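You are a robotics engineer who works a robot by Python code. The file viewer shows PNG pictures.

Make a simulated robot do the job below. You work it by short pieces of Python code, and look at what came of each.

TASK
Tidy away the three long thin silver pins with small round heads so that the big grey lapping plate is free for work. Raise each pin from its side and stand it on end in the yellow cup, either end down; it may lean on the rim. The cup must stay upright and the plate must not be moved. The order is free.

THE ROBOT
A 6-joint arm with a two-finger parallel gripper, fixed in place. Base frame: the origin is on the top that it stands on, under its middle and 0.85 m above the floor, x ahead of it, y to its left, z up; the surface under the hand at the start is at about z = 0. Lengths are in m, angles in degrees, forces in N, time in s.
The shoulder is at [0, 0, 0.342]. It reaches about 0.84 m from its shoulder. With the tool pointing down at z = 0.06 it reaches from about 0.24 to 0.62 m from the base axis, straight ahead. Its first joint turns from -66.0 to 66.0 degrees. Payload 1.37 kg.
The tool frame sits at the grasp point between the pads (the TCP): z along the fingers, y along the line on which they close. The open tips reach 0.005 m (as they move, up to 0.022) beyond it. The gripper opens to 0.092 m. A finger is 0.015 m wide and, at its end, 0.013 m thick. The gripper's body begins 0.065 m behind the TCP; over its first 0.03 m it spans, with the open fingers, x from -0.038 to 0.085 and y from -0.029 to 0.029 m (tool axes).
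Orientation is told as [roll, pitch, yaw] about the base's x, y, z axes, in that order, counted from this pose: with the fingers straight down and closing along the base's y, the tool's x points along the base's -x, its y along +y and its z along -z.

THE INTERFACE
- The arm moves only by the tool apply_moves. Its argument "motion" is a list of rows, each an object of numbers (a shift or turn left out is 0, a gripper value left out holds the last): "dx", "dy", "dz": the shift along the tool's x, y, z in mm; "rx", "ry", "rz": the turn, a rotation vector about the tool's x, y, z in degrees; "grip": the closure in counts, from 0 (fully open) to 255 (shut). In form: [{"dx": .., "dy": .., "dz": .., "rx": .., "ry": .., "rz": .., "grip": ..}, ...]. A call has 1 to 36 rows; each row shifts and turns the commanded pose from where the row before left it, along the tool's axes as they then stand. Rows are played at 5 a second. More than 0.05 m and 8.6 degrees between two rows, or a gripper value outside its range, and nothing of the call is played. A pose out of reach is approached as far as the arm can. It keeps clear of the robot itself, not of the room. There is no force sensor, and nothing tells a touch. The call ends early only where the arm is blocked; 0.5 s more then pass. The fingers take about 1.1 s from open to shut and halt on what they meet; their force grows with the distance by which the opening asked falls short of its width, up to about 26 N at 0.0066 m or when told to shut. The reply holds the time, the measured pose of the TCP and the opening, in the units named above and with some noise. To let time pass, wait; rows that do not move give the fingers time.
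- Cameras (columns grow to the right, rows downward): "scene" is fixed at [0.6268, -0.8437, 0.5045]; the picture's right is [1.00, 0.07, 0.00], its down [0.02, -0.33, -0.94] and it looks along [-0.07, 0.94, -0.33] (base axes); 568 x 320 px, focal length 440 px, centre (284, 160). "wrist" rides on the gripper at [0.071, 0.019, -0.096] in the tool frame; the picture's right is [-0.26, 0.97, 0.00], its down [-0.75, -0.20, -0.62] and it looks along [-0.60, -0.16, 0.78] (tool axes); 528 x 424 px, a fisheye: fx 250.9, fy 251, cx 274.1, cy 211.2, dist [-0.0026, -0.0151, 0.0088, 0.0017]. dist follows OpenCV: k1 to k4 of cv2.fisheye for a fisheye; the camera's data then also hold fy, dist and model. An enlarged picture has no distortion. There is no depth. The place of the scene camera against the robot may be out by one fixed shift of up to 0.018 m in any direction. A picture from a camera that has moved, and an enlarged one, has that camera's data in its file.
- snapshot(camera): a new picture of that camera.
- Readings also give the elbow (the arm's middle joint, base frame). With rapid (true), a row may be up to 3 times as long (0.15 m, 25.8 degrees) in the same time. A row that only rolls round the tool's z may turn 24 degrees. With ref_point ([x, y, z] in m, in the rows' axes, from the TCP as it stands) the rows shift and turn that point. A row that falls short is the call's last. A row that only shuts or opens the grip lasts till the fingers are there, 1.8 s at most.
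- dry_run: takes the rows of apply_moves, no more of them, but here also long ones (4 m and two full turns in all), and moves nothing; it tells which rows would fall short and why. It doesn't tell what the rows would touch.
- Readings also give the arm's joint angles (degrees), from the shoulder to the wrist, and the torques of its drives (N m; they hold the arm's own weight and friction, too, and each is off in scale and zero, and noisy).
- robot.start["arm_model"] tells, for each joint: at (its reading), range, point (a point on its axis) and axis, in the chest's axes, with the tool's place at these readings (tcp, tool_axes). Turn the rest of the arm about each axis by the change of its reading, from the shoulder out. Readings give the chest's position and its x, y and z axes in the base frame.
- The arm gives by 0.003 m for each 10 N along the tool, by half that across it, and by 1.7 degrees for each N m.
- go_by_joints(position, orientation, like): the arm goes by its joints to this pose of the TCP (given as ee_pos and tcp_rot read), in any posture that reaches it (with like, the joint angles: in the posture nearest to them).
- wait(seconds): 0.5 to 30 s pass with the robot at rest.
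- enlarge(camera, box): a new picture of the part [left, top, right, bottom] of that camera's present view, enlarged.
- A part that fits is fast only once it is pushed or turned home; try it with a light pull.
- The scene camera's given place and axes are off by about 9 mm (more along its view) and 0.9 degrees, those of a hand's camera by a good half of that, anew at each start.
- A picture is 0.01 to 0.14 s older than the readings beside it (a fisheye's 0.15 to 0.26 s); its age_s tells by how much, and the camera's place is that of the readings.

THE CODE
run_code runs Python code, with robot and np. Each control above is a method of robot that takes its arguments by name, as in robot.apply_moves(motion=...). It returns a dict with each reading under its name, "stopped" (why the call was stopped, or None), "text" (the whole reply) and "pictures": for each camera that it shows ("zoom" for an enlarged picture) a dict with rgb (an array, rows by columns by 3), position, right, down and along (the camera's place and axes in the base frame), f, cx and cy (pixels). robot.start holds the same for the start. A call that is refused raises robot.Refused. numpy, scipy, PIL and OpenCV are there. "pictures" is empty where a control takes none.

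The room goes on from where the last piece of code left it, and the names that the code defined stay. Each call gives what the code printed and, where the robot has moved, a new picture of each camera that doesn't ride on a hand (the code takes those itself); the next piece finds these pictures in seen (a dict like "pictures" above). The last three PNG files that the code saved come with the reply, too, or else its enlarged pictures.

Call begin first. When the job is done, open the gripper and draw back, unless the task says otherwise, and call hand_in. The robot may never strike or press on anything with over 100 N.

Request:
begin()

```text
The code runs in /workdir/runs/start0.
t: 0.0
ee_pos: [0.3617, 0.1377, 0.4017]
tcp_rot: [0.1, 0.0, -0.1]
opening: 0.092
joint angles: [-20.9, 14.1, 0.0, 99.9, 0.1, 65.9, 20.8]
joint torques: [-0.2, -7.23, 0.18, -3.07, -0.02, -0.03, 0.07]
elbow: [0.1077, 0.0408, 0.6801]
chest position: [-0.0001, 0.0009, 0.3416]
chest axes: [[1.0, -0.0004, 0.0], [0.0004, 1.0, 0.0], [0.0, 0.0, 1.0]]
at 0 s; pictures: scene
```

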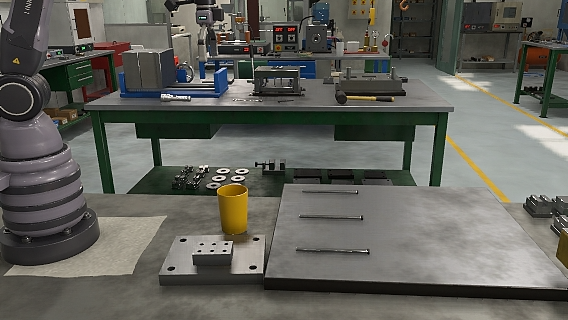

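```python
from PIL import Image
import cv2, json
print({k:v for k,v in robot.start.items() if k not in('pictures',)})
def save(p,name):
    Image.fromarray(p['rgb']).save(name)
w=robot.snapshot(camera='wrist')
print(w.keys()); 
pw=w['pictures']['wrist']; print({k:v for k,v in pw.items() if k!='rgb'})
save(pw,'w0.png')
z=robot.enlarge(camera='scene',box=[200,165,400,285])
pz=z['pictures']['zoom']; print({k:v for k,v in pz.items() if k!='rgb'}, pz['rgb'].shape)
save(pz,'z0.png')
```

```text
{'stopped': None, 'text': 't: 0.0\nee_pos: [0.3617, 0.1377, 0.4017]\ntcp_rot: [0.1, 0.0, -0.1]\nopening: 0.092\njoint angles: [-20.9, 14.1, 0.0, 99.9, 0.1, 65.9, 20.8]\njoint torques: [-0.2, -7.23, 0.18, -3.07, -0.02, -0.03, 0.07]\nelbow: [0.1077, 0.0408, 0.6801]\nchest position: [-0.0001, 0.0009, 0.3416]\nchest axes: [[1.0, -0.0004, 0.0], [0.0004, 1.0, 0.0], [0.0, 0.0, 1.0]]', 't': 0.0, 'ee_pos': [0.3617, 0.1377, 0.4017], 'tcp_rot': [0.1, 0.0, -0.1], 'opening': 0.092, 'joint angles': [-20.9, 14.1, 0.0, 99.9, 0.1, 65.9, 20.8], 'joint torques': [-0.2, -7.23, 0.18, -3.07, -0.02, -0.03, 0.07], 'elbow': [0.1077, 0.0408, 0.6801], 'chest position': [-0.0001, 0.0009, 0.3416], 'chest axes': [[1.0, -0.0004, 0.0], [0.0004, 1.0, 0.0], [0.0, 0.0, 1.0]], 'arm_model': {'at': [-20.86, 14.1, 0.0, 99.93, 0.09, 65.85, 20.81], 'range': [[-64.0, 64.0], [-84.0, 118.0], [0.0, 0.0], [2.0, 147.0], [-164.0, 164.0], [-115.0, 115.0], [-172.0, 172.0]], 'point': [[0.0, 0.0, -0.122], [0.0, 0.0, 0.0], [0.0245, 0.0093, 0.1043], [0.1092, 0.0416, 0.3402], [0.1977, 0.0753, 0.3313], [0.3612, 0.1376, 0.2533], [0.3613, 0.1377, 0.1853]], 'axis': [[0.0, 0.0, -1.0], [-0.356, 0.9345, 0.0], [0.0, 0.0, 0.0], [-0.356, 0.9345, 0.0], [0.8535, 0.3252, -0.4073], [-0.3555, 0.9347, 0.0014], [0.0014, 0.002, -1.0]], 'slides': [False, False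, False, False, False, False, False], 'tcp': [0.3615, 0.138, 0.0593], 'tool_axes': [[-1.0, -0.0003, -0.0014], [-0.0003, 1.0, 0.002], [0.0014, 0.002, -1.0]]}}
dict_keys(['stopped', 'text', 'taken', 'pictures'])
{'position': array([0.2895, 0.159 , 0.496 ]), 'right': array([0.2614, 0.9652, 0.0025]), 'down': array([ 0.7515, -0.2052,  0.627 ]), 'along': array([ 0.6057, -0.162 , -0.779 ]), 'f': 250.9, 'cx': 274.1, 'cy': 211.2, 'fy': 251.0, 'dist': array([-0.0026, -0.0151,  0.0088,  0.0017]), 'model': 'fisheye', 'age_s': 0.192}
{'position': array([ 0.6268, -0.8437,  0.5045]), 'right': array([0.9973, 0.0728, 0.    ]), 'down': array([ 0.0241, -0.3302, -0.9436]), 'along': array([-0.0687,  0.9411, -0.3311]), 'f': 1172.3, 'cx': 241.3, 'cy': -13.3, 'age_s': 0.097} (320, 568, 3)
at 0 s; pictures: w0.png, z0.png
```

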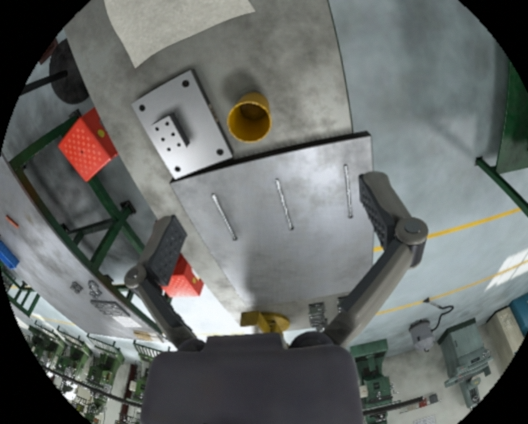

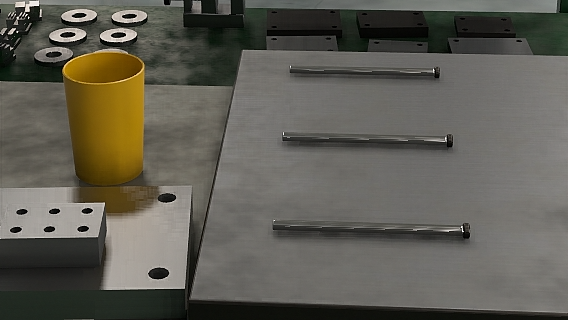

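```python
from scipy.spatial.transform import Rotation as Rot
def ray(p,u,v):
    if p.get('model')=='fisheye':
        K=np.array([[p['f'],0,p['cx']],[0,p['fy'],p['cy']],[0,0,1.]])
        xd=(u-p['cx'])/p['f']; yd=(v-p['cy'])/p['fy']
        td=np.hypot(xd,yd); k=p['dist']; t=td
        for _ in range(20):
            t=td/(1+k[0]*t**2+k[1]*t**4+k[2]*t**6+k[3]*t**8)
        d=np.array([np.sin(t)*xd/td,np.sin(t)*yd/td,np.cos(t)])
    else:
        d=np.array([(u-p['cx'])/p['f'],(v-p['cy'])/p['f'],1.])
    D=d[0]*np.array(p['right'])+d[1]*np.array(p['down'])+d[2]*np.array(p['along'])
    return np.array(p['position']),D/np.linalg.norm(D)
def proj(p,X):
    r=np.array(X)-p['position']; x,y,z=r@p['right'],r@p['down'],r@p['along']
    if p.get('model')=='fisheye':
        rr=np.hypot(x,y); t=np.arctan2(rr,z); k=p['dist']
        td=t*(1+k[0]*t**2+k[1]*t**4+k[2]*t**6+k[3]*t**8)
        return np.array([p['cx']+p['f']*td*x/rr,p['cy']+p['fy']*td*y/rr])
    return np.array([p['cx']+p['f']*x/z,p['cy']+p['f']*y/z])
def onz(p,u,v,z):
    o,d=ray(p,u,v); return o+d*(z-o[2])/d[2]
def tri(*rays):
    A=np.zeros((3,3));b=np.zeros(3)
    for o,d in rays:
        M=np.eye(3)-np.outer(d,d);A+=M;b+=M@o
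    X=np.linalg.solve(A,b)
    return X,[round(float(np.linalg.norm(np.cross(X-o,d))),4) for o,d in rays]
np.set_printoptions(precision=4,suppress=True)
for name,a,b in [('near tip',(273,226),(213,194)),('near head',(467,231),(235,239)),('mid tip',(282,136),(278,179)),('mid head',(450,141),(291,228)),('far tip',(290,69),(346,165)),('far head',(437,73),(350,217)),('cup',(104,67),(249,122)),('corner far',(243,50),(370,135)),('corner near',(189,300),(171,183))]:
    print(name,tri(ray(pz,*a),ray(pw,*b)))
z=robot.enlarge(camera='wrist',box=[190,80,380,250]); pz1=z['pictures']['zoom']; save(pz1,'z1.png')
print({k:v for k,v in pz1.items() if k!='rgb'}, pz1['rgb'].shape)
```

```text
near tip (array([ 0.5818, -0.0601,  0.0283]), [0.0136, 0.0136])
near head (array([ 0.731 , -0.0628,  0.0307]), [0.0121, 0.0121])
mid tip (array([0.5837, 0.0958, 0.0267]), [0.0127, 0.0127])
mid head (array([0.7332, 0.0904, 0.0283]), [0.0121, 0.0121])
far tip (array([0.5864, 0.25  , 0.0248]), [0.0123, 0.0123])
far head (array([0.7366, 0.2452, 0.027 ]), [0.0103, 0.0103])
cup (array([0.4232, 0.0886, 0.0937]), [0.0154, 0.0154])
corner far (array([0.5316, 0.3146, 0.0168]), [0.0145, 0.0145])
corner near (array([ 0.5263, -0.1498,  0.022 ]), [0.0139, 0.0139])
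{'position': array([0.2895, 0.159 , 0.496 ]), 'right': array([0.2614, 0.9652, 0.0025]), 'down': array([ 0.7515, -0.2052,  0.627 ]), 'along': array([ 0.6057, -0.162 , -0.779 ]), 'f': 593.9, 'cx': 229.8, 'cy': 399.1, 'age_s': 0.192} (528, 528, 3)
at 0 s; pictures: z1.png
```

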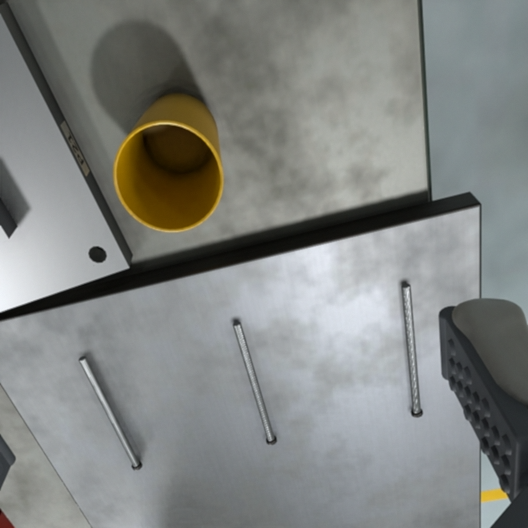

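```python
R0=np.diag([-1.,1,-1])
def Rof(rpy): return Rot.from_euler('xyz',rpy,degrees=True).as_matrix()@R0
def rpyof(R): return Rot.from_matrix(R@R0.T).as_euler('xyz',degrees=True)
state={'last':robot.start}
def cur():
    r=state['last']; return np.array(r['ee_pos']),Rof(r['tcp_rot'])
def rows_between(p0,Ra,p1,Rb,step=0.03,astep=6.0,n=None):
    rv=Rot.from_matrix(Ra.T@Rb).as_rotvec()
    if n is None: n=int(max(1,np.ceil(np.linalg.norm(p1-p0)/step),np.ceil(np.degrees(np.linalg.norm(rv))/astep)))
    rows=[];R=Ra.copy();dR=Rot.from_rotvec(rv/n).as_matrix()
    for i in range(n):
        d=R.T@((p1-p0)/n)*1000; r=np.degrees(rv/n)
        rows.append(dict(dx=float(d[0]),dy=float(d[1]),dz=float(d[2]),rx=float(r[0]),ry=float(r[1]),rz=float(r[2])))
        R=R@dR
    return rows
def show(r):
    print('t',r['t'],'pos',r['ee_pos'],'rot',r['tcp_rot'],'open',r['opening'],'q',r['joint angles'],'tau',r['joint torques'],'stopped',r['stopped'])
def play(rows,quiet=False):
    for i in range(0,len(rows),36):
        r=robot.apply_moves(motion=rows[i:i+36]); state['last']=r
        if r['stopped']: print('STOPPED',r['text']); break
    if not quiet: show(r)
    return r
def goto(p,R,step=0.03,astep=6.0,quiet=False,n=None):
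    if np.shape(R)==(3,): R=Rof(R)
    p0,Ra=cur()
    return play(rows_between(p0,Ra,np.array(p,float),R,step,astep,n),quiet)
def dry(wps):
    p0,Ra=cur();rows=[]
    for p,R in wps:
        if np.shape(R)==(3,): R=Rof(R)
        rows+=rows_between(p0,Ra,np.array(p,float),R,n=1);p0,Ra=np.array(p,float),R
    return robot.dry_run(motion=rows)['text']
views={}
def snap(name,wait=0.5):
    if wait:
        r=robot.wait(seconds=wait); state['last']=r
    p=robot.snapshot(camera='wrist')['pictures']['wrist']
    p['tcp'],p['R']=cur(); views[name]=p; save(p,name+'.png'); return p
def zoom(name,box,cam='wrist'):
    p=robot.enlarge(camera=cam,box=[int(b) for b in box])['pictures']['zoom']
    p['tcp'],p['R']=cur(); views[name]=p; save(p,name+'.png'); return p
pw['tcp'],pw['R']=cur(); views['w0']=pw
pz1['tcp'],pz1['R']=cur(); views['z1']=pz1
print(dry([([0.55,0.09,0.25],[0,0,0]),([0.55,-0.06,0.2],[0,0,0]),([0.55,0.22,0.2],[0,0,0])]))
r=goto([0.55,0.09,0.25],[0,0,0])
snap('w1')
print(r['text'])
```

```text
every row is in reach
t 2.3 pos [0.5512, 0.0902, 0.2483] rot [0.1, 0.1, -0.1] open 0.092 q [-9.2, 50.3, 0.0, 67.6, 0.1, 62.0, 9.1] tau [-0.15, -13.33, 0.0, -2.62, -0.05, -0.12, 0.06] stopped None
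t: 2.3
ee_pos: [0.5512, 0.0902, 0.2483]
tcp_rot: [0.1, 0.1, -0.1]
opening: 0.092
joint angles: [-9.2, 50.3, 0.0, 67.6, 0.1, 62.0, 9.1]
joint torques: [-0.15, -13.33, 0.0, -2.62, -0.05, -0.12, 0.06]
elbow: [0.2931, 0.0442, 0.5476]
joints allow a turn about the tool's z of: [160.0, -180.0]
chest position: [-0.0001, 0.0009, 0.3416]
chest axes: [[1.0, 0.0, 0.0], [0.0, 1.0, 0.0], [0.0, 0.0, 1.0]]
at 3 s; pictures: scene, w1.png
```

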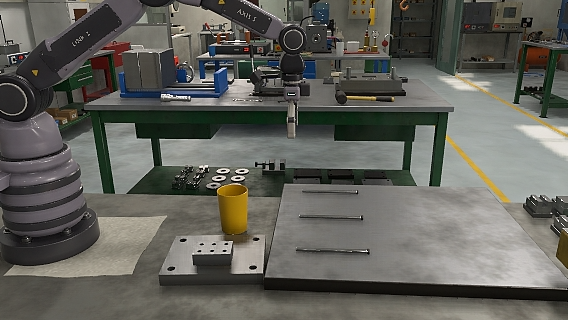

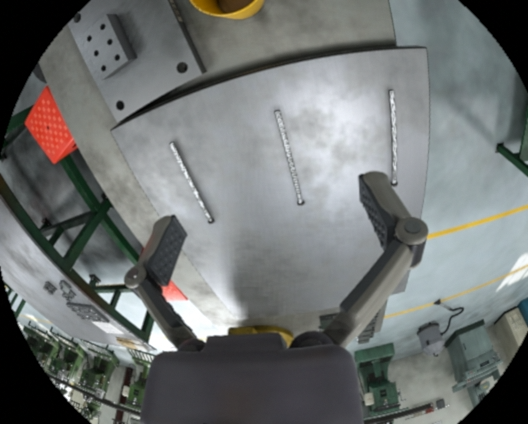

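```python
def big(name,s=2):
    im=Image.fromarray(views[name]['rgb']); im.resize((im.width*s,im.height*s),Image.LANCZOS).save(name+'.png')
goto([0.50,-0.08,0.22],[0,0,50]); snap('w2'); big('w2')
goto([0.50,0.22,0.22],[0,0,-60]); snap('w3'); big('w3')
goto([0.55,0.09,0.22],[0,0,-150]); snap('w4'); big('w4')
```

```text
t 5.0 pos [0.5009, -0.0792, 0.2215] rot [-0.1, -0.2, 50.4] open 0.092 q [9.0, 44.4, 0.0, 86.3, 0.0, 48.9, -59.4] tau [-0.38, -12.03, -0.11, -2.49, -0.11, -0.05, 0.09] stopped None
t 9.8 pos [0.4988, 0.2203, 0.221] rot [-0.3, 0.1, -60.2] open 0.092 q [-23.7, 50.4, 0.0, 73.5, 0.1, 56.3, 83.8] tau [0.5, -13.09, -0.11, -2.58, 0.08, -0.1, 0.05] stopped None
t 13.7 pos [0.5496, 0.0895, 0.2185] rot [-0.3, 0.2, -150.2] open 0.092 q [-9.2, 52.4, 0.0, 69.7, 0.4, 57.9, 159.1] tau [-0.21, -13.26, 0.08, -2.72, -0.08, -0.14, 0.02] stopped None
at 14 s; pictures: scene, w2.png, w3.png, w4.png
```

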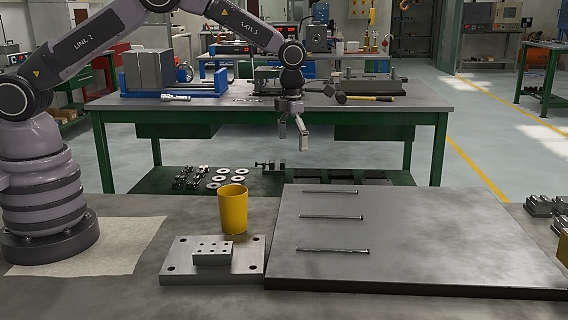

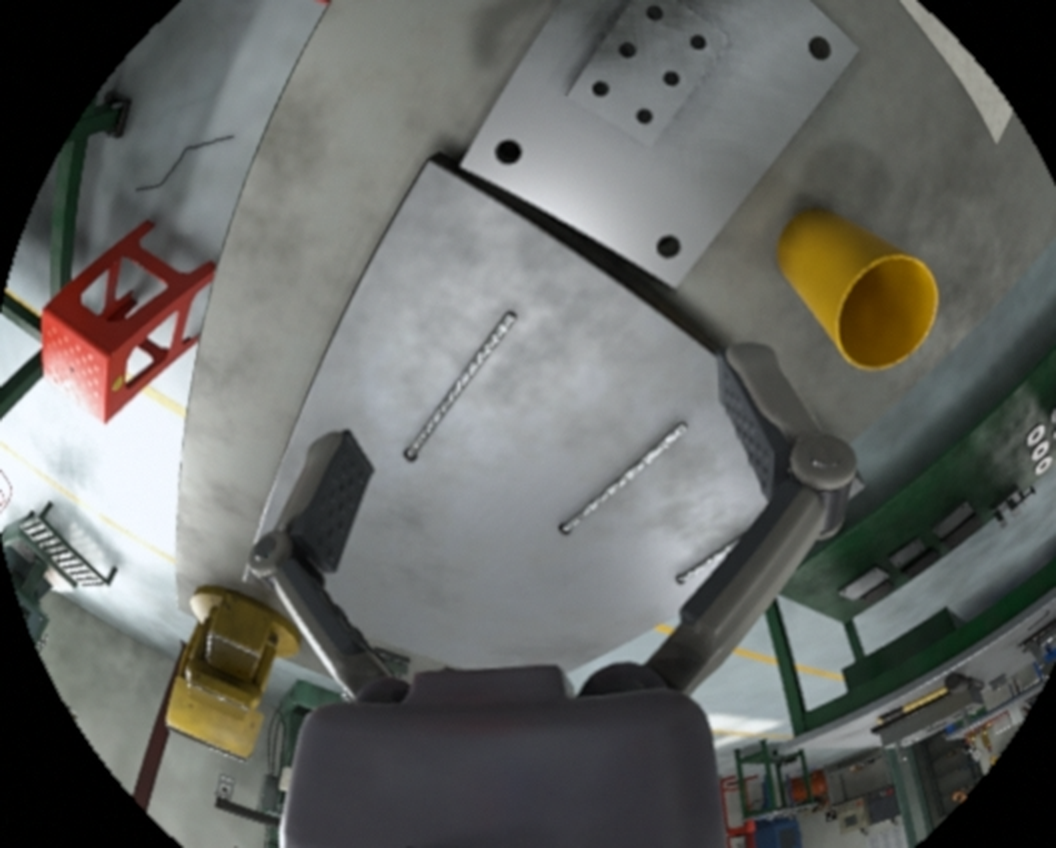

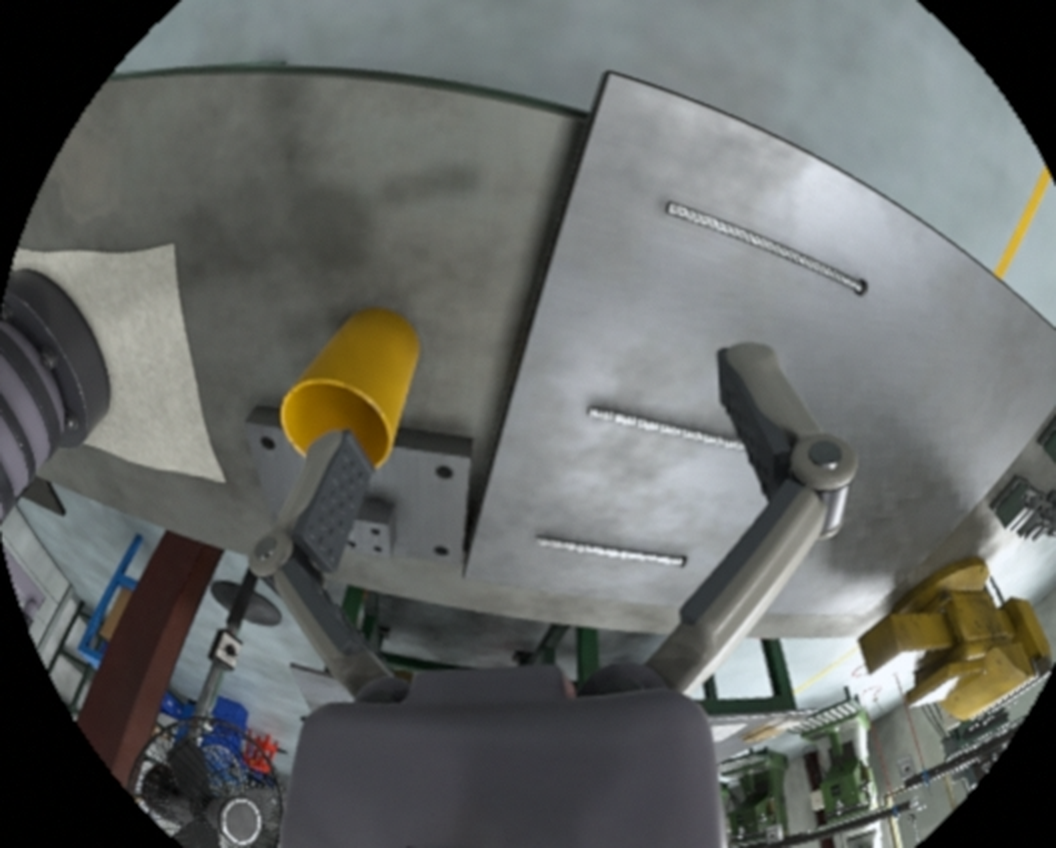

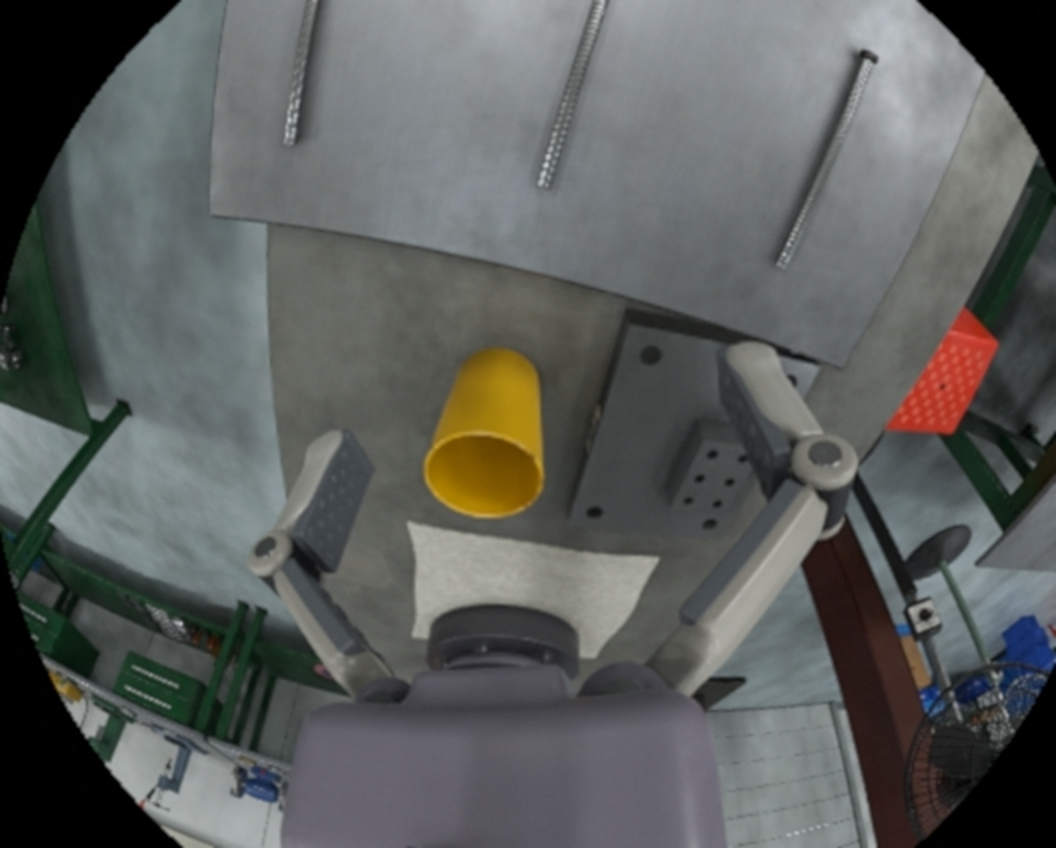

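```python
big('w0');big('w1')
```

```text
at 14 s; pictures: w0.png, w1.png
```

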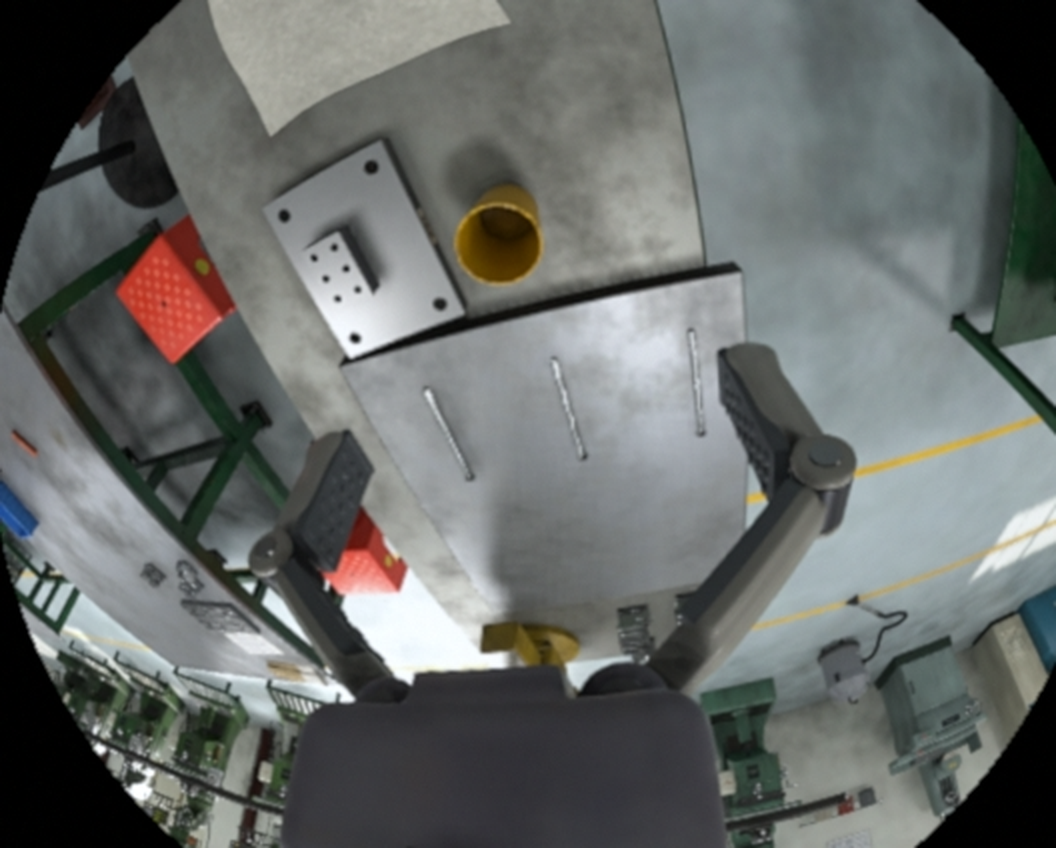

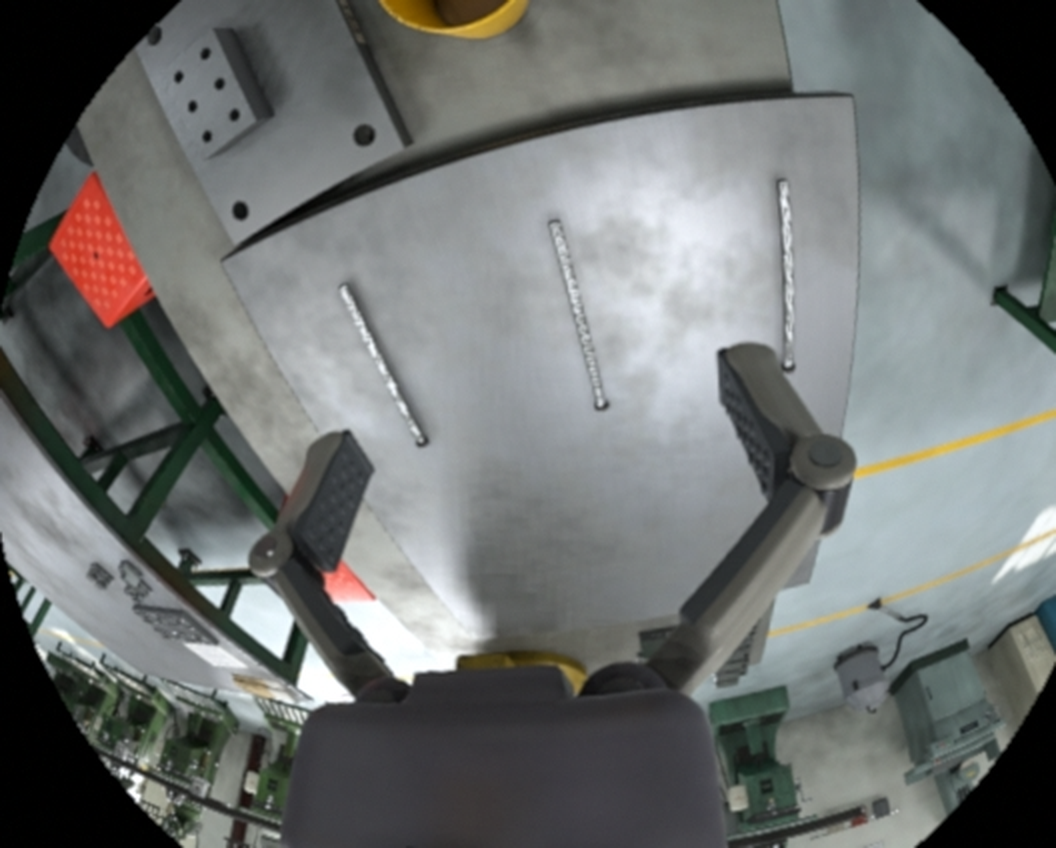

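```python
from scipy.optimize import least_squares
obs2={
'w0':dict(At=(427,389),Ah=(470,478),Bt=(555,358),Bh=(583,457),Ct=(691,329),Ch=(701,434),PF=(741,272),PN=(342,367),H1=(355,338),H2=(440,303.5),H3=(371,167),H4=(284,216),CL=(272,135)),
'w1':dict(At=(344,286),Ah=(422,442),Bt=(554,222),Bh=(601,406),Ct=(783,181),Ch=(789,367),PF=(853,97),PN=(222,262),H1=(240,210.5),H2=(364,134.5),H4=(153,36)),
'w2':dict(At=(512,314),Ah=(410,456),Bt=(685,426),Bh=(564,530),Ch=(680,580),PN=(430,161),H1=(508.5,152),H2=(668,246),H3=(819,48),CL=(998,143)),
'w3':dict(At=(539,540),Ah=(684,561),Bt=(589,412),Ct=(669,208),Ch=(862,287),PF=(609,73),PN=(466,576),H1=(441,550.5),H2=(444,472),H3=(267,443),CL=(223,482)),
'w4':dict(At=(781,266),Ah=(869,57),Bt=(543,187),Ct=(289,144),PF=(210,215),PN=(846,366),H2=(651,355),H3=(595,512.5),H4=(710,524)),
}
obs={v:{k:(np.array(x)/2.) for k,x in o.items()} for v,o in obs2.items()}
def corr(p,c):
    q=dict(p); C=np.array([p['right'],p['down'],p['along']]).T
    C2=C@Rot.from_rotvec(c[3:6]).as_matrix()
    q['position']=np.array(p['position'])+C@c[:3]; q['right'],q['down'],q['along']=C2.T
    return q
def bundle(obs,verbose=True):
    names=sorted({k for o in obs.values() for k in o}); vs=list(obs)
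    X0=np.array([tri(*[ray(views[v],*o[k]) for v,o in obs.items() if k in o])[0] for k in names])
    def res(x):
        c=x[:6];X=x[6:6+3*len(names)].reshape(-1,3);E=x[6+3*len(names):].reshape(-1,6);r=[]
        for j,v in enumerate(vs):
            q=corr(views[v],c+E[j])
            for k,uv in obs[v].items(): r+=list((proj(q,X[names.index(k)])-uv)/0.5)
        r+=list(c[:3]/0.004)+list(c[3:]/0.008)+list((E[:,:3]/0.0003).ravel())+list((E[:,3:]/0.001).ravel())
        return np.array(r)
    s=least_squares(res,np.r_[np.zeros(6),X0.ravel(),np.zeros(6*len(vs))],loss='soft_l1',x_scale=1e-3)
    X=dict(zip(names,s.x[6:6+3*len(names)].reshape(-1,3)))
    cov=np.linalg.inv(s.jac.T@s.jac)
    if verbose:
        print('c',s.x[:3],np.degrees(s.x[3:6]),'sd',np.sqrt(np.diag(cov))[:6],'rms',np.sqrt(np.mean(s.fun**2)))
        for i,k in enumerate(names): print(k,X[k],np.sqrt(np.diag(cov))[6+3*i:9+3*i])
    return s.x[:6],X
cal,P=bundle(obs)
```

```text
c [ 0.0045 -0.0009 -0.0009] [-0.3056 -0.0199 -0.5494] sd [0.0009 0.0027 0.0033 0.0019 0.0026 0.0029] rms 10.301983844375414
Ah [ 0.7127 -0.0554  0.0388] [0.001  0.001  0.0044]
At [ 0.5663 -0.0554  0.0384] [0.0007 0.0008 0.0044]
Bh [0.713  0.0941 0.0393] [0.0015 0.0009 0.0046]
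Bt [0.5656 0.0949 0.0395] [0.0005 0.0005 0.0044]
CL [0.3087 0.038  0.132 ] [0.0011 0.0011 0.0043]
Ch [0.7126 0.245  0.0388] [0.0014 0.001  0.0045]
Ct [0.5654 0.2445 0.0399] [0.0008 0.0008 0.0044]
H1 [ 0.4845 -0.1132  0.0289] [0.0008 0.0008 0.0044]
H2 [ 0.4749 -0.004   0.0279] [0.0005 0.0006 0.0043]
H3 [ 0.3156 -0.0178  0.0286] [0.0009 0.0009 0.0044]
H4 [ 0.3258 -0.1274  0.0292] [0.0013 0.0015 0.0046]
PF [0.512  0.3071 0.0328] [0.0009 0.0009 0.0044]
PN [ 0.5134 -0.1483  0.0304] [0.0009 0.0013 0.0044]
at 14 s; pictures: none, as the robot has not moved
```

```python
for o in obs.values(): o.pop('CL',None)
cal,P=bundle(obs)
# cup rim
rim={'w0':[(455,243),(542,240),(498,203),(498,283)],
'w2':[(838,325),(937,295),(900,254),(872,368)],
'w3':[(283,412),(325,380),(392,430)],
'w4':[(425,470),(544,478),(484,433),(486,517)]}
def circ(c,n=720):
    a=np.linspace(0,2*np.pi,n); return np.c_[c[0]+c[3]*np.cos(a),c[1]+c[3]*np.sin(a),np.full(n,c[2])]
def projN(p,X): return np.array([proj(p,x) for x in X])
def rr(c):
    r=[]
    for v,pts in rim.items():
        uv=projN(corr(views[v],cal),circ(c,180))
        for pt in pts:
            pt=np.array(pt)/2.; a=uv[:-1];b=uv[1:]; t=np.clip(((pt-a)*(b-a)).sum(1)/((b-a)**2).sum(1),0,1)
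            r.append(np.linalg.norm(a+(b-a)*t[:,None]-pt,axis=1).min())
    return r
s=least_squares(rr,[0.41,0.09,0.11,0.038],x_scale=1e-3);print(s.x,np.round(s.fun,2)); cup=s.x
zoom('z4',[195,160,295,270]); zoom('zs',[205,175,265,245],'scene')
```

```text
c [ 0.0044 -0.0006 -0.0007] [-0.2592 -0.0185 -0.492 ] sd [0.0009 0.0026 0.0032 0.0019 0.0027 0.003 ] rms 0.6402006628309289
Ah [ 0.7125 -0.0555  0.0388] [0.0011 0.001  0.0044]
At [ 0.5662 -0.0554  0.0384] [0.0007 0.0008 0.0044]
Bh [0.713  0.094  0.0393] [0.0015 0.0009 0.0046]
Bt [0.5656 0.0949 0.0397] [0.0005 0.0005 0.0043]
Ch [0.7128 0.2448 0.0389] [0.0015 0.001  0.0044]
Ct [0.5655 0.2443 0.0401] [0.0008 0.0008 0.0044]
H1 [ 0.4845 -0.1131  0.0289] [0.0008 0.0008 0.0044]
H2 [ 0.4749 -0.0038  0.028 ] [0.0005 0.0006 0.0043]
H3 [ 0.3157 -0.0175  0.0287] [0.0009 0.0009 0.0043]
H4 [ 0.3256 -0.1273  0.029 ] [0.0013 0.0015 0.0045]
PF [0.5122 0.307  0.033 ] [0.001  0.0009 0.0044]
PN [ 0.5132 -0.1481  0.0304] [0.0009 0.0012 0.0044]
[0.4078 0.0887 0.1035 0.0355] [0.1  0.42 0.17 0.5  0.84 0.   0.36 0.1  0.72 0.52 0.62 0.26 0.55 0.02
 0.22]
at 14 s; pictures: z4.png, zs.png
```

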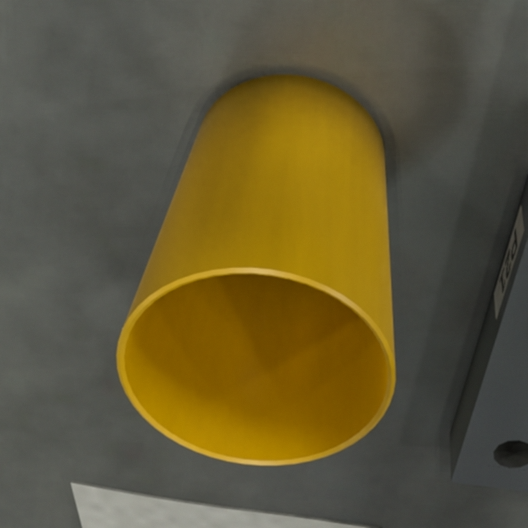

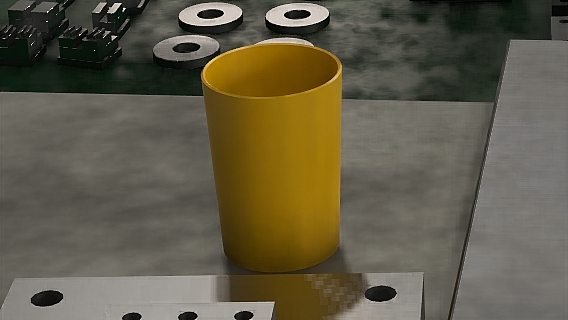

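```python
def RX(a): return Rot.from_euler('x',a,degrees=True).as_matrix()
def RY(a): return Rot.from_euler('y',a,degrees=True).as_matrix()
def RZ(a): return Rot.from_euler('z',a,degrees=True).as_matrix()
v5=([0.62,0.06,0.20],RY(-65)@RZ(-150)@R0)
v6=([0.52,0.10,0.20],RX(55)@RZ(-90)@R0)
v7=([0.52,0.0,0.20],RX(-55)@RZ(90)@R0)
mid=([0.52,0.05,0.25],R0)
print(dry([v5,v6,mid,v7]))
goto(*v5); snap('w5'); big('w5')
goto(*v6); snap('w6'); big('w6')
goto(*mid)
goto(*v7); snap('w7'); big('w7')
```

```text
would fall short: row 1, 2, 3, 4 (row 1: joint 6 at its end (1 is at the shoulder); short by 0.042 m and 36.0 degrees; another posture of the arm reaches the last pose)
t 15.5 pos [0.5824, 0.0754, 0.2112] rot [15.3, 25.4, -146.1] open 0.092 q [-8.5, 46.3, 0.0, 91.4, -14.8, 13.6, 171.6] tau [-0.08, -12.43, 0.1, -2.74, 0.04, -0.41, 0.05] stopped None
t 19.0 pos [0.5185, 0.0998, 0.1994] rot [0.2, 55.1, -90.2] open 0.092 q [6.5, 57.6, 0.0, 83.0, 62.2, 67.2, 43.1] tau [0.08, -12.6, -0.05, -2.49, 0.28, 0.44, -0.01] stopped None
t 23.5 pos [0.5213, 0.0504, 0.2501] rot [0.0, 0.0, 0.2] open 0.092 q [-5.6, 44.6, 0.0, 79.4, 0.0, 56.1, 5.4] tau [-0.39, -11.56, -0.09, -3.32, 0.04, 0.07, 0.05] stopped None
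t 27.5 pos [0.5213, 0.0023, 0.1992] rot [0.4, 55.1, 90.5] open 0.092 q [-17.1, 60.5, 0.0, 75.4, -53.9, 75.9, -43.5] tau [-0.36, -12.73, -0.14, -2.62, -0.39, 0.46, 0.05] stopped None
at 28 s; pictures: scene, w5.png, w6.png, w7.png
```

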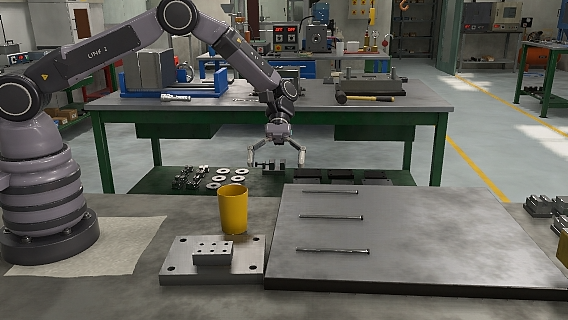

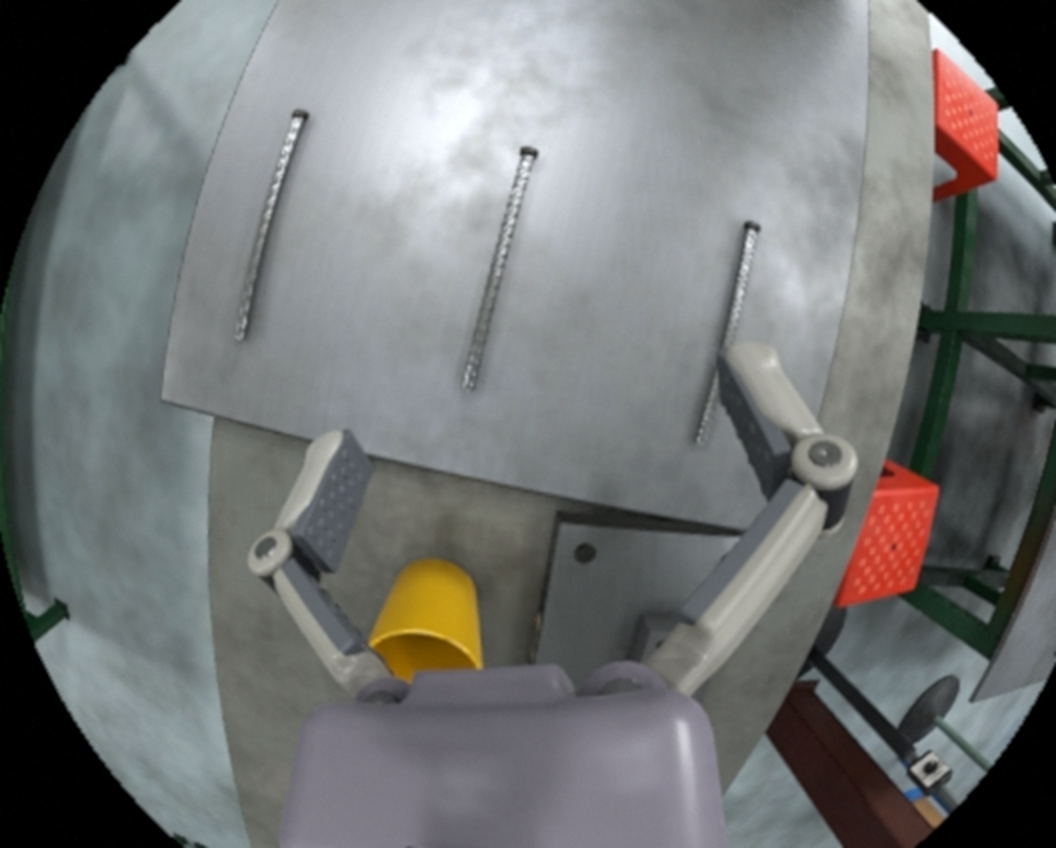

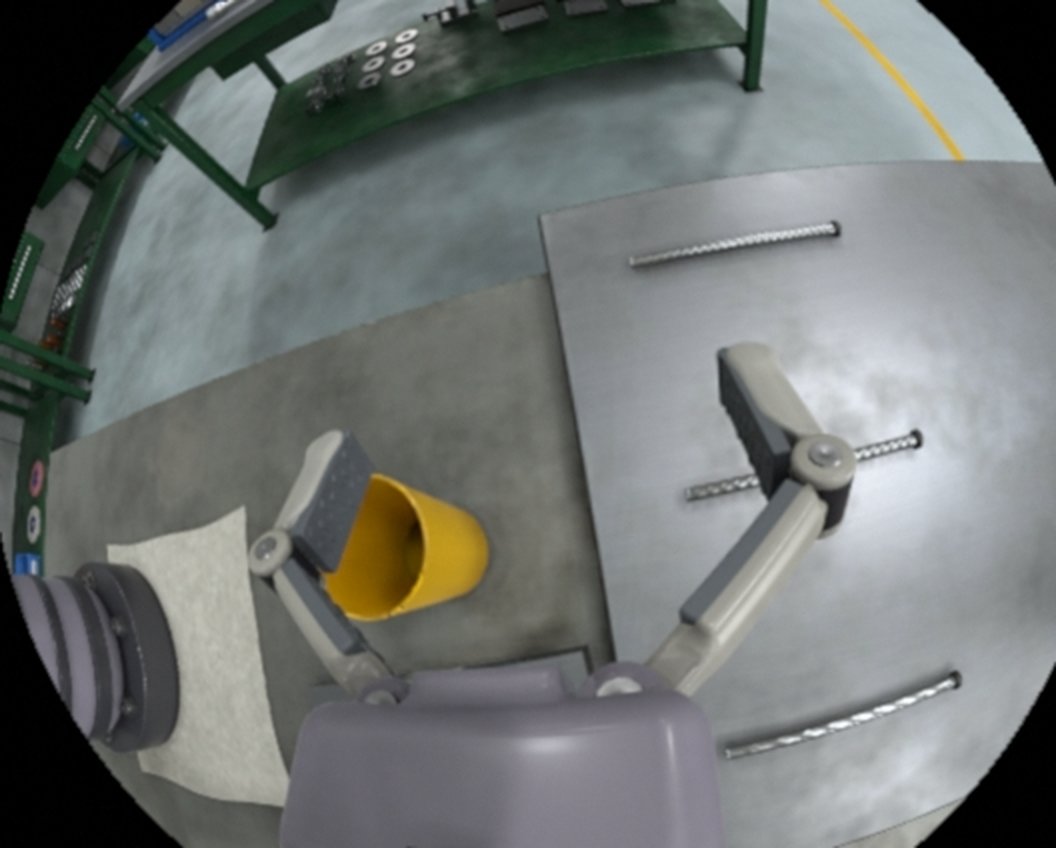

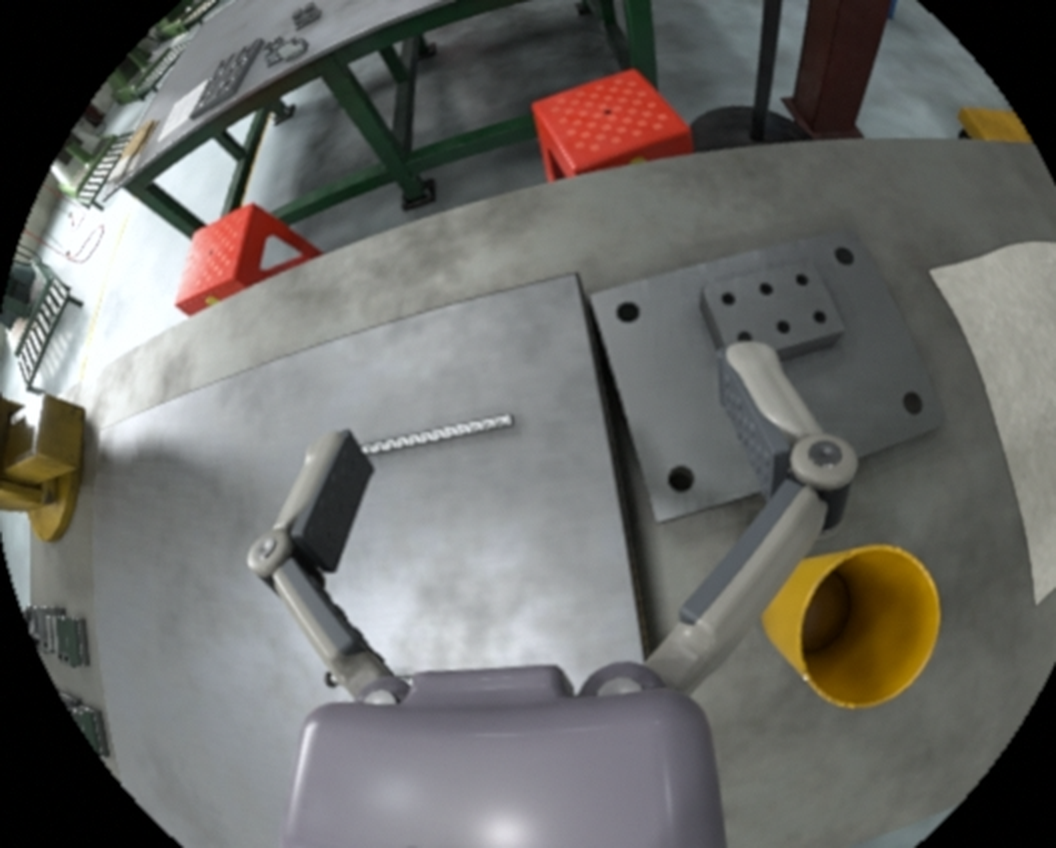

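```python
obs2n={
'w5':dict(At=(701,443),Ah=(752,227),Bt=(468,388),Bh=(529,152),Ct=(240,338),Ch=(301,115),PF=(162,399),H2=(585,552)),
'w6':dict(At=(726,753),Ah=(956,679),Bt=(686,494),Bh=(918,438),Ct=(630,262),Ch=(837,229),PF=(540,216)),
'w7':dict(At=(512,420),Bh=(331,680),PN=(576,273),H1=(628,312),H2=(680.5,479),H3=(912,403),H4=(844.5,256)),
}
for v,o in obs2n.items(): obs[v]={k:np.array(x)/2. for k,x in o.items()}
cal,P=bundle(obs)
rim['w6']=[(422,530),(375,617),(385,476)]; rim['w7']=[(802,625),(940,610),(880,546),(860,707)]
s=least_squares(rr,[0.41,0.09,0.11,0.038],x_scale=1e-3);print(s.x,np.round(s.fun,2)); cup=s.x
am=robot.start['arm_model']; chest=np.array([-0.0001,0.0009,0.3416])
JI=[0,1,3,4,5,6]
q_at=np.array(am['at']); pts=np.array(am['point']); axs=np.array(am['axis']); rng=np.array(am['range'])
def fk(q,full=False):
    R=np.eye(3);t=np.zeros(3);J=[]
    for i in JI:
        a=axs[i]/np.linalg.norm(axs[i]); Ri=Rot.from_rotvec(a*np.radians(q[i]-q_at[i])).as_matrix()
        J.append(R@pts[i]+t+chest)
        t=t+R@(pts[i]-Ri@pts[i]); R=R@Ri
    p=R@np.array(am['tcp'])+t+chest; Rt=R@np.array(am['tool_axes']).T
    Rt=Rot.from_matrix(Rt).as_matrix()
    return (p,Rt,J) if full else (p,Rt)
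def ik(p,R,q0):
    q0=np.array(q0,float)
    def f(x):
        q=np.zeros(7);q[JI]=x;pp,RR=fk(q)
        return np.r_[(pp-p)*1000,np.degrees(Rot.from_matrix(RR.T@R).as_rotvec())*3]
    s=least_squares(f,q0[JI]); q=np.zeros(7);q[JI]=s.x
    return q,round(float(np.linalg.norm(s.fun)),3)
r=state['last']; p,R=fk(r['joint angles']); print(p,rpyof(R),r['ee_pos'],r['tcp_rot'])
p,R=fk([6.5, 57.6, 0.0, 83.0, 62.2, 67.2, 43.1]); print(p,rpyof(R))
```

```text
c [ 0.0053 -0.0032  0.0027] [-0.2236 -0.1595 -0.4073] sd [0.0006 0.0006 0.0007 0.0016 0.0016 0.002 ] rms 0.6707771500712802
Ah [ 0.712  -0.0555  0.0347] [0.0009 0.0008 0.0013]
At [ 0.5654 -0.0553  0.0342] [0.0004 0.0006 0.0011]
Bh [0.7129 0.0946 0.0349] [0.0012 0.0006 0.0017]
Bt [0.5656 0.095  0.0351] [0.0004 0.0004 0.0011]
Ch [0.7132 0.2443 0.0342] [0.001  0.0008 0.0012]
Ct [0.5658 0.2444 0.0359] [0.0006 0.0007 0.0012]
H1 [ 0.484  -0.1127  0.0247] [0.0006 0.0007 0.0013]
H2 [ 0.4747 -0.0033  0.0237] [0.0004 0.0004 0.001 ]
H3 [ 0.3155 -0.0167  0.0244] [0.0008 0.0007 0.001 ]
H4 [ 0.3249 -0.1263  0.0249] [0.0011 0.0013 0.0017]
PF [0.5127 0.3072 0.0286] [0.0007 0.0008 0.0011]
PN [ 0.5124 -0.148   0.0263] [0.0007 0.0011 0.0013]
[0.4073 0.0894 0.0996 0.0353] [0.17 0.25 0.04 0.28 0.01 0.64 0.35 0.06 1.17 0.51 1.28 0.34 1.46 0.76
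 0.23 1.78 0.11 0.78 1.22 0.58 0.1  0.7 ]
[0.5207 0.0011 0.1994] [ 0.15   55.0695 90.0973] [0.5213, 0.0023, 0.1993] [0.2, 55.1, 90.2]
[0.5191 0.1009 0.1985] [  0.1608  55.0856 -90.2616]
at 28 s; pictures: none, as the robot has not moved
```

```python
def grip(g,quiet=False):
    return play([dict(grip=int(g))],quiet)
goto([0.55,-0.055,0.18],RZ(90)@R0)
goto([0.58,-0.055,0.11],RZ(85)@R0)
sc=robot.snapshot(camera='scene')['pictures']['scene']
c=proj(sc,cur()[0]); print(c)
box=[c[0]-52,c[1]-40,c[0]+52,c[1]+20]
grip(0); zoom('f0',box,'scene')
grip(190); zoom('f1',box,'scene')
grip(232); zoom('f2',box,'scene'); snap('w8')
im=np.vstack([views[k]['rgb'] for k in ('f0','f1','f2')]); Image.fromarray(im).save('f.png'); big('w8')
```

```text
t 30.4 pos [0.5497, -0.0563, 0.1825] rot [-0.5, -0.1, 90.1] open 0.092 q [5.9, 54.6, 0.0, 73.2, 0.2, 51.7, -96.1] tau [-0.22, -13.5, -0.06, -2.25, 0.04, -0.11, 0.04] stopped None
t 31.5 pos [0.5801, -0.0551, 0.1095] rot [0.4, 0.1, 85.0] open 0.092 q [5.5, 67.5, 0.0, 60.4, 0.1, 52.5, -90.6] tau [-0.14, -14.28, 0.06, -2.5, -0.03, -0.09, 0.04] stopped None
[289.437  215.7943]
t 31.8 pos [0.5804, -0.0553, 0.1096] rot [0.2, -0.2, 85.1] open 0.092 q [5.5, 67.5, 0.0, 60.3, 0.1, 52.5, -90.6] tau [0.2, -14.29, 0.02, -2.53, -0.03, -0.09, 0.07] stopped None
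t 33.2 pos [0.5805, -0.0551, 0.1096] rot [0.1, 0.3, 85.0] open 0.0235 q [5.3, 67.4, 0.0, 60.5, -0.5, 52.3, -90.1] tau [-0.06, -13.96, -0.15, -2.83, -0.01, -0.05, 0.07] stopped None
t 34.0 pos [0.5805, -0.0552, 0.1096] rot [0.1, 0.3, 85.0] open 0.0087 q [5.3, 67.4, 0.0, 60.5, -0.5, 52.3, -90.1] tau [-0.07, -14.07, 0.03, -2.87, -0.04, -0.01, 0.05] stopped None
at 35 s; pictures: scene, f2.png, f.png, w8.png
```

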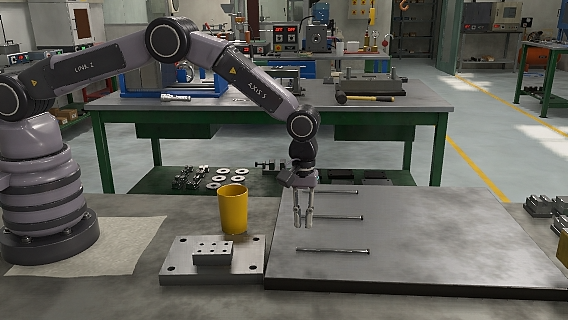

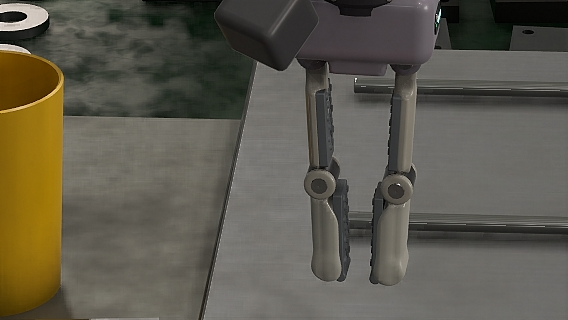

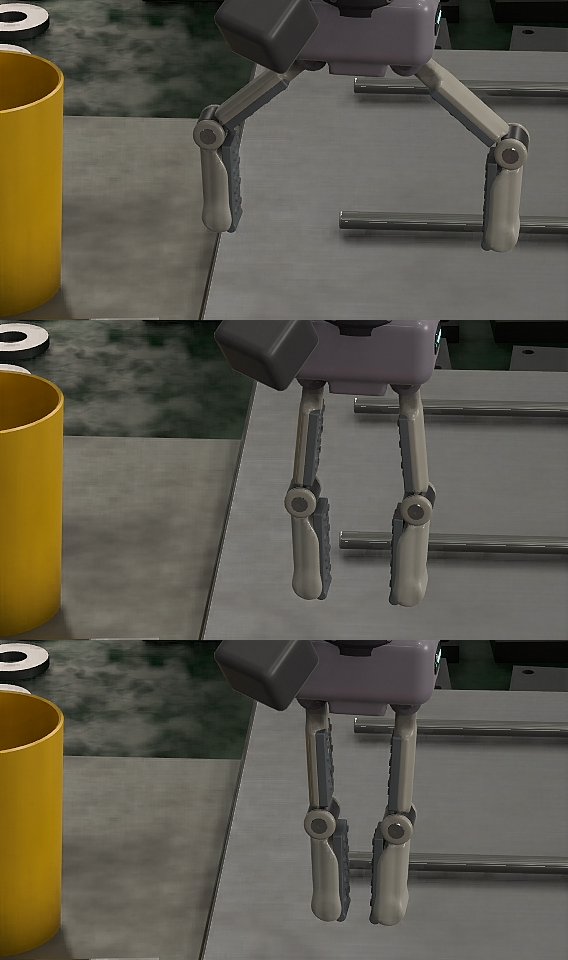

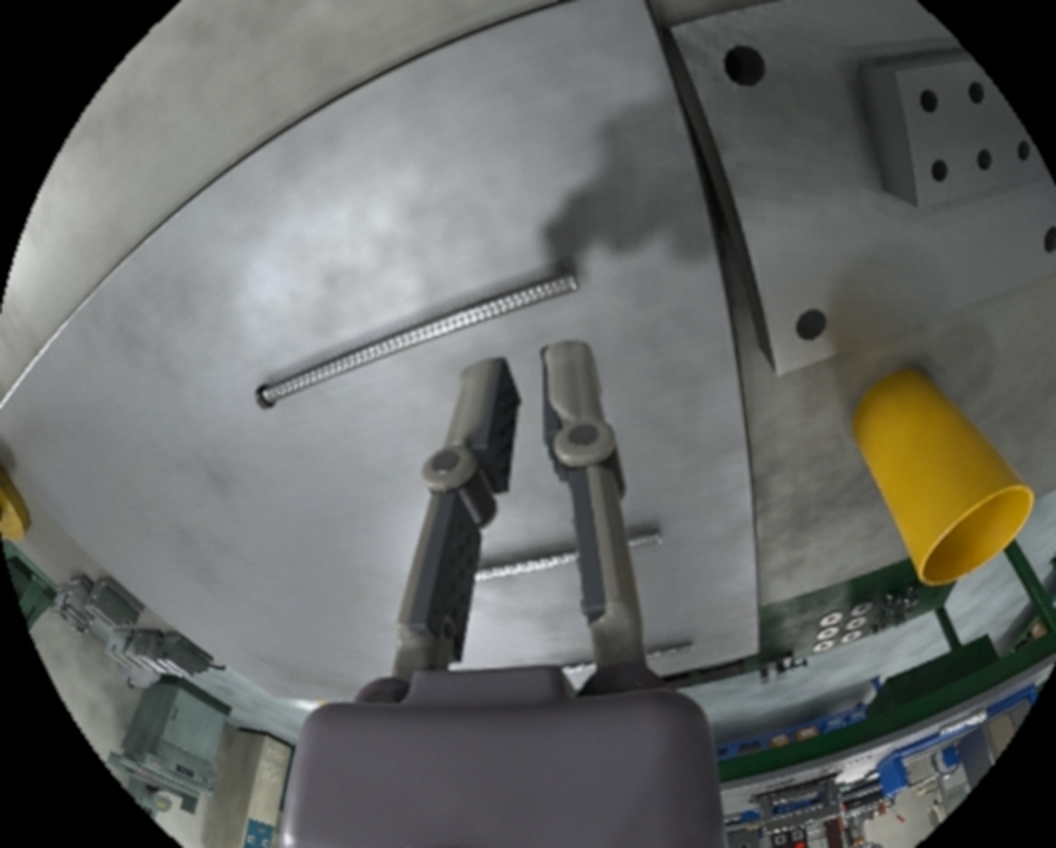

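```python
obs['w8']={k:np.array(x)/2. for k,x in dict(At=(577,283),Ah=(264,396),Bt=(661,537),H1=(744,65),H2=(811,324.5)).items()}
cal,P=bundle(obs)
zs0=dict(At=(273,226),Ah=(466,231),Bt=(282,136.5),Bh=(450,141),Ct=(290,69.5),Ch=(437,73),PF=(243,50),PN=(189,300),H1=(159,273),H2=(167,198))
def rs(c):
    q=corr(pz,c); r=[]
    for k,uv in zs0.items(): r+=list(proj(q,P[k])-uv)
    q=corr(views['zs'],c)
    uv=projN(q,circ(cup,360))
    r+=[(uv[:,0].min()-202)/3,(uv[:,0].max()-342)/3,(uv[:,1].min()-44)/3,(uv[:,1].max()-97)/3]
    return np.r_[r,c[:3]/0.012,c[3:]/0.015]
s=least_squares(rs,np.zeros(6),x_scale=1e-3);cs=s.x;print(cs,np.round(s.fun,1))
p,R=cur()
q=corr(views['f2'],cs)
for d in (0,0.02,0.022):
    print(d,[proj(q,p+R@np.array([sx*0.0075,sy*0.0043,d])) for sx in(1,-1) for sy in (1,-1)])
q=corr(views['w8'],cal)
for d in (0.02,0.022):
    print(d,[2*proj(q,p+R@np.array([sx*0.0075,sy*0.0043,d])) for sx in(1,-1) for sy in (1,-1)])
c=proj(corr(sc,cs),p+R@np.array([0,0,0.015]))
zz=zoom('f3',[c[0]-30,c[1]-17,c[0]+30,c[1]+17],'scene')
def mark(name,pts,c,s=2):
    p=views[name]; im=cv2.resize(p['rgb'],None,fx=s,fy=s,interpolation=cv2.INTER_CUBIC); q=corr(p,c)
    for X in pts:
        u=proj(q,X)*s
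        if np.all(np.abs(u)<5000): cv2.circle(im,(int(round(u[0])),int(round(u[1]))),2,(255,0,0),-1)
    Image.fromarray(im).save(name+'.png')
tips=[p+R@np.array([sx*0.0075,sy*0.0043,0.022]) for sx in(1,-1) for sy in (1,-1)]
mark('f3',tips,cs)
zoom('f4',[220,150,320,250]); mark('f4',tips,cal)
```

```text
c [ 0.0049 -0.0028  0.0031] [-0.1711 -0.1216 -0.3837] sd [0.0006 0.0006 0.0007 0.0015 0.0015 0.002 ] rms 0.6831468070307071
Ah [ 0.7124 -0.0561  0.0337] [0.0008 0.0006 0.0009]
At [ 0.565  -0.0548  0.0349] [0.0004 0.0004 0.0008]
Bh [0.7128 0.0944 0.0346] [0.0012 0.0006 0.0017]
Bt [0.5654 0.095  0.0349] [0.0004 0.0003 0.0009]
Ch [0.713  0.2441 0.0342] [0.001  0.0008 0.0011]
Ct [0.5656 0.2442 0.036 ] [0.0006 0.0007 0.0012]
H1 [ 0.484  -0.1131  0.0239] [0.0005 0.0006 0.0009]
H2 [ 0.4747 -0.0033  0.0238] [0.0004 0.0004 0.0008]
H3 [ 0.3156 -0.0167  0.0243] [0.0008 0.0007 0.001 ]
H4 [ 0.325  -0.1262  0.0249] [0.0011 0.0013 0.0017]
PF [0.5127 0.3069 0.0286] [0.0007 0.0008 0.0011]
PN [ 0.5123 -0.1479  0.0263] [0.0006 0.001  0.0012]
[-0.0153 -0.0016 -0.0041  0.0001 -0.013   0.0071] [-0.4 -2.8 -0.2  1.   0.7 -0.6 -0.4  0.1  0.2 -0.9  0.2  0.6  0.2  0.5
  1.3  0.1 -0.9  0.9 -0.3  0.8 -0.1 -0.7 -0.   0.5 -1.3 -0.1 -0.3  0.
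 -0.9  0.5]
0 [array([346.6496, 228.4014]), array([369.5806, 229.9924]), array([351.9514, 210.7483]), array([374.5292, 212.2864])]
0.02 [array([346.4345, 276.4858]), array([369.1948, 278.1416]), array([351.701 , 258.2102]), array([374.1133, 259.8115])]
0.022 [array([346.4132, 281.255 ]), array([369.1565, 282.9172]), array([351.6761, 262.9183]), array([374.072 , 264.5258])]
0.02 [array([535.6909, 352.9473]), array([503.6184, 360.3797]), array([550.6522, 398.9223]), array([520.3296, 405.3745])]
0.022 [array([535.8881, 348.9935]), array([504.2166, 356.3713]), array([550.6576, 394.6366]), array([520.6814, 401.0591])]
at 35 s; pictures: f3.png, f4.png
```

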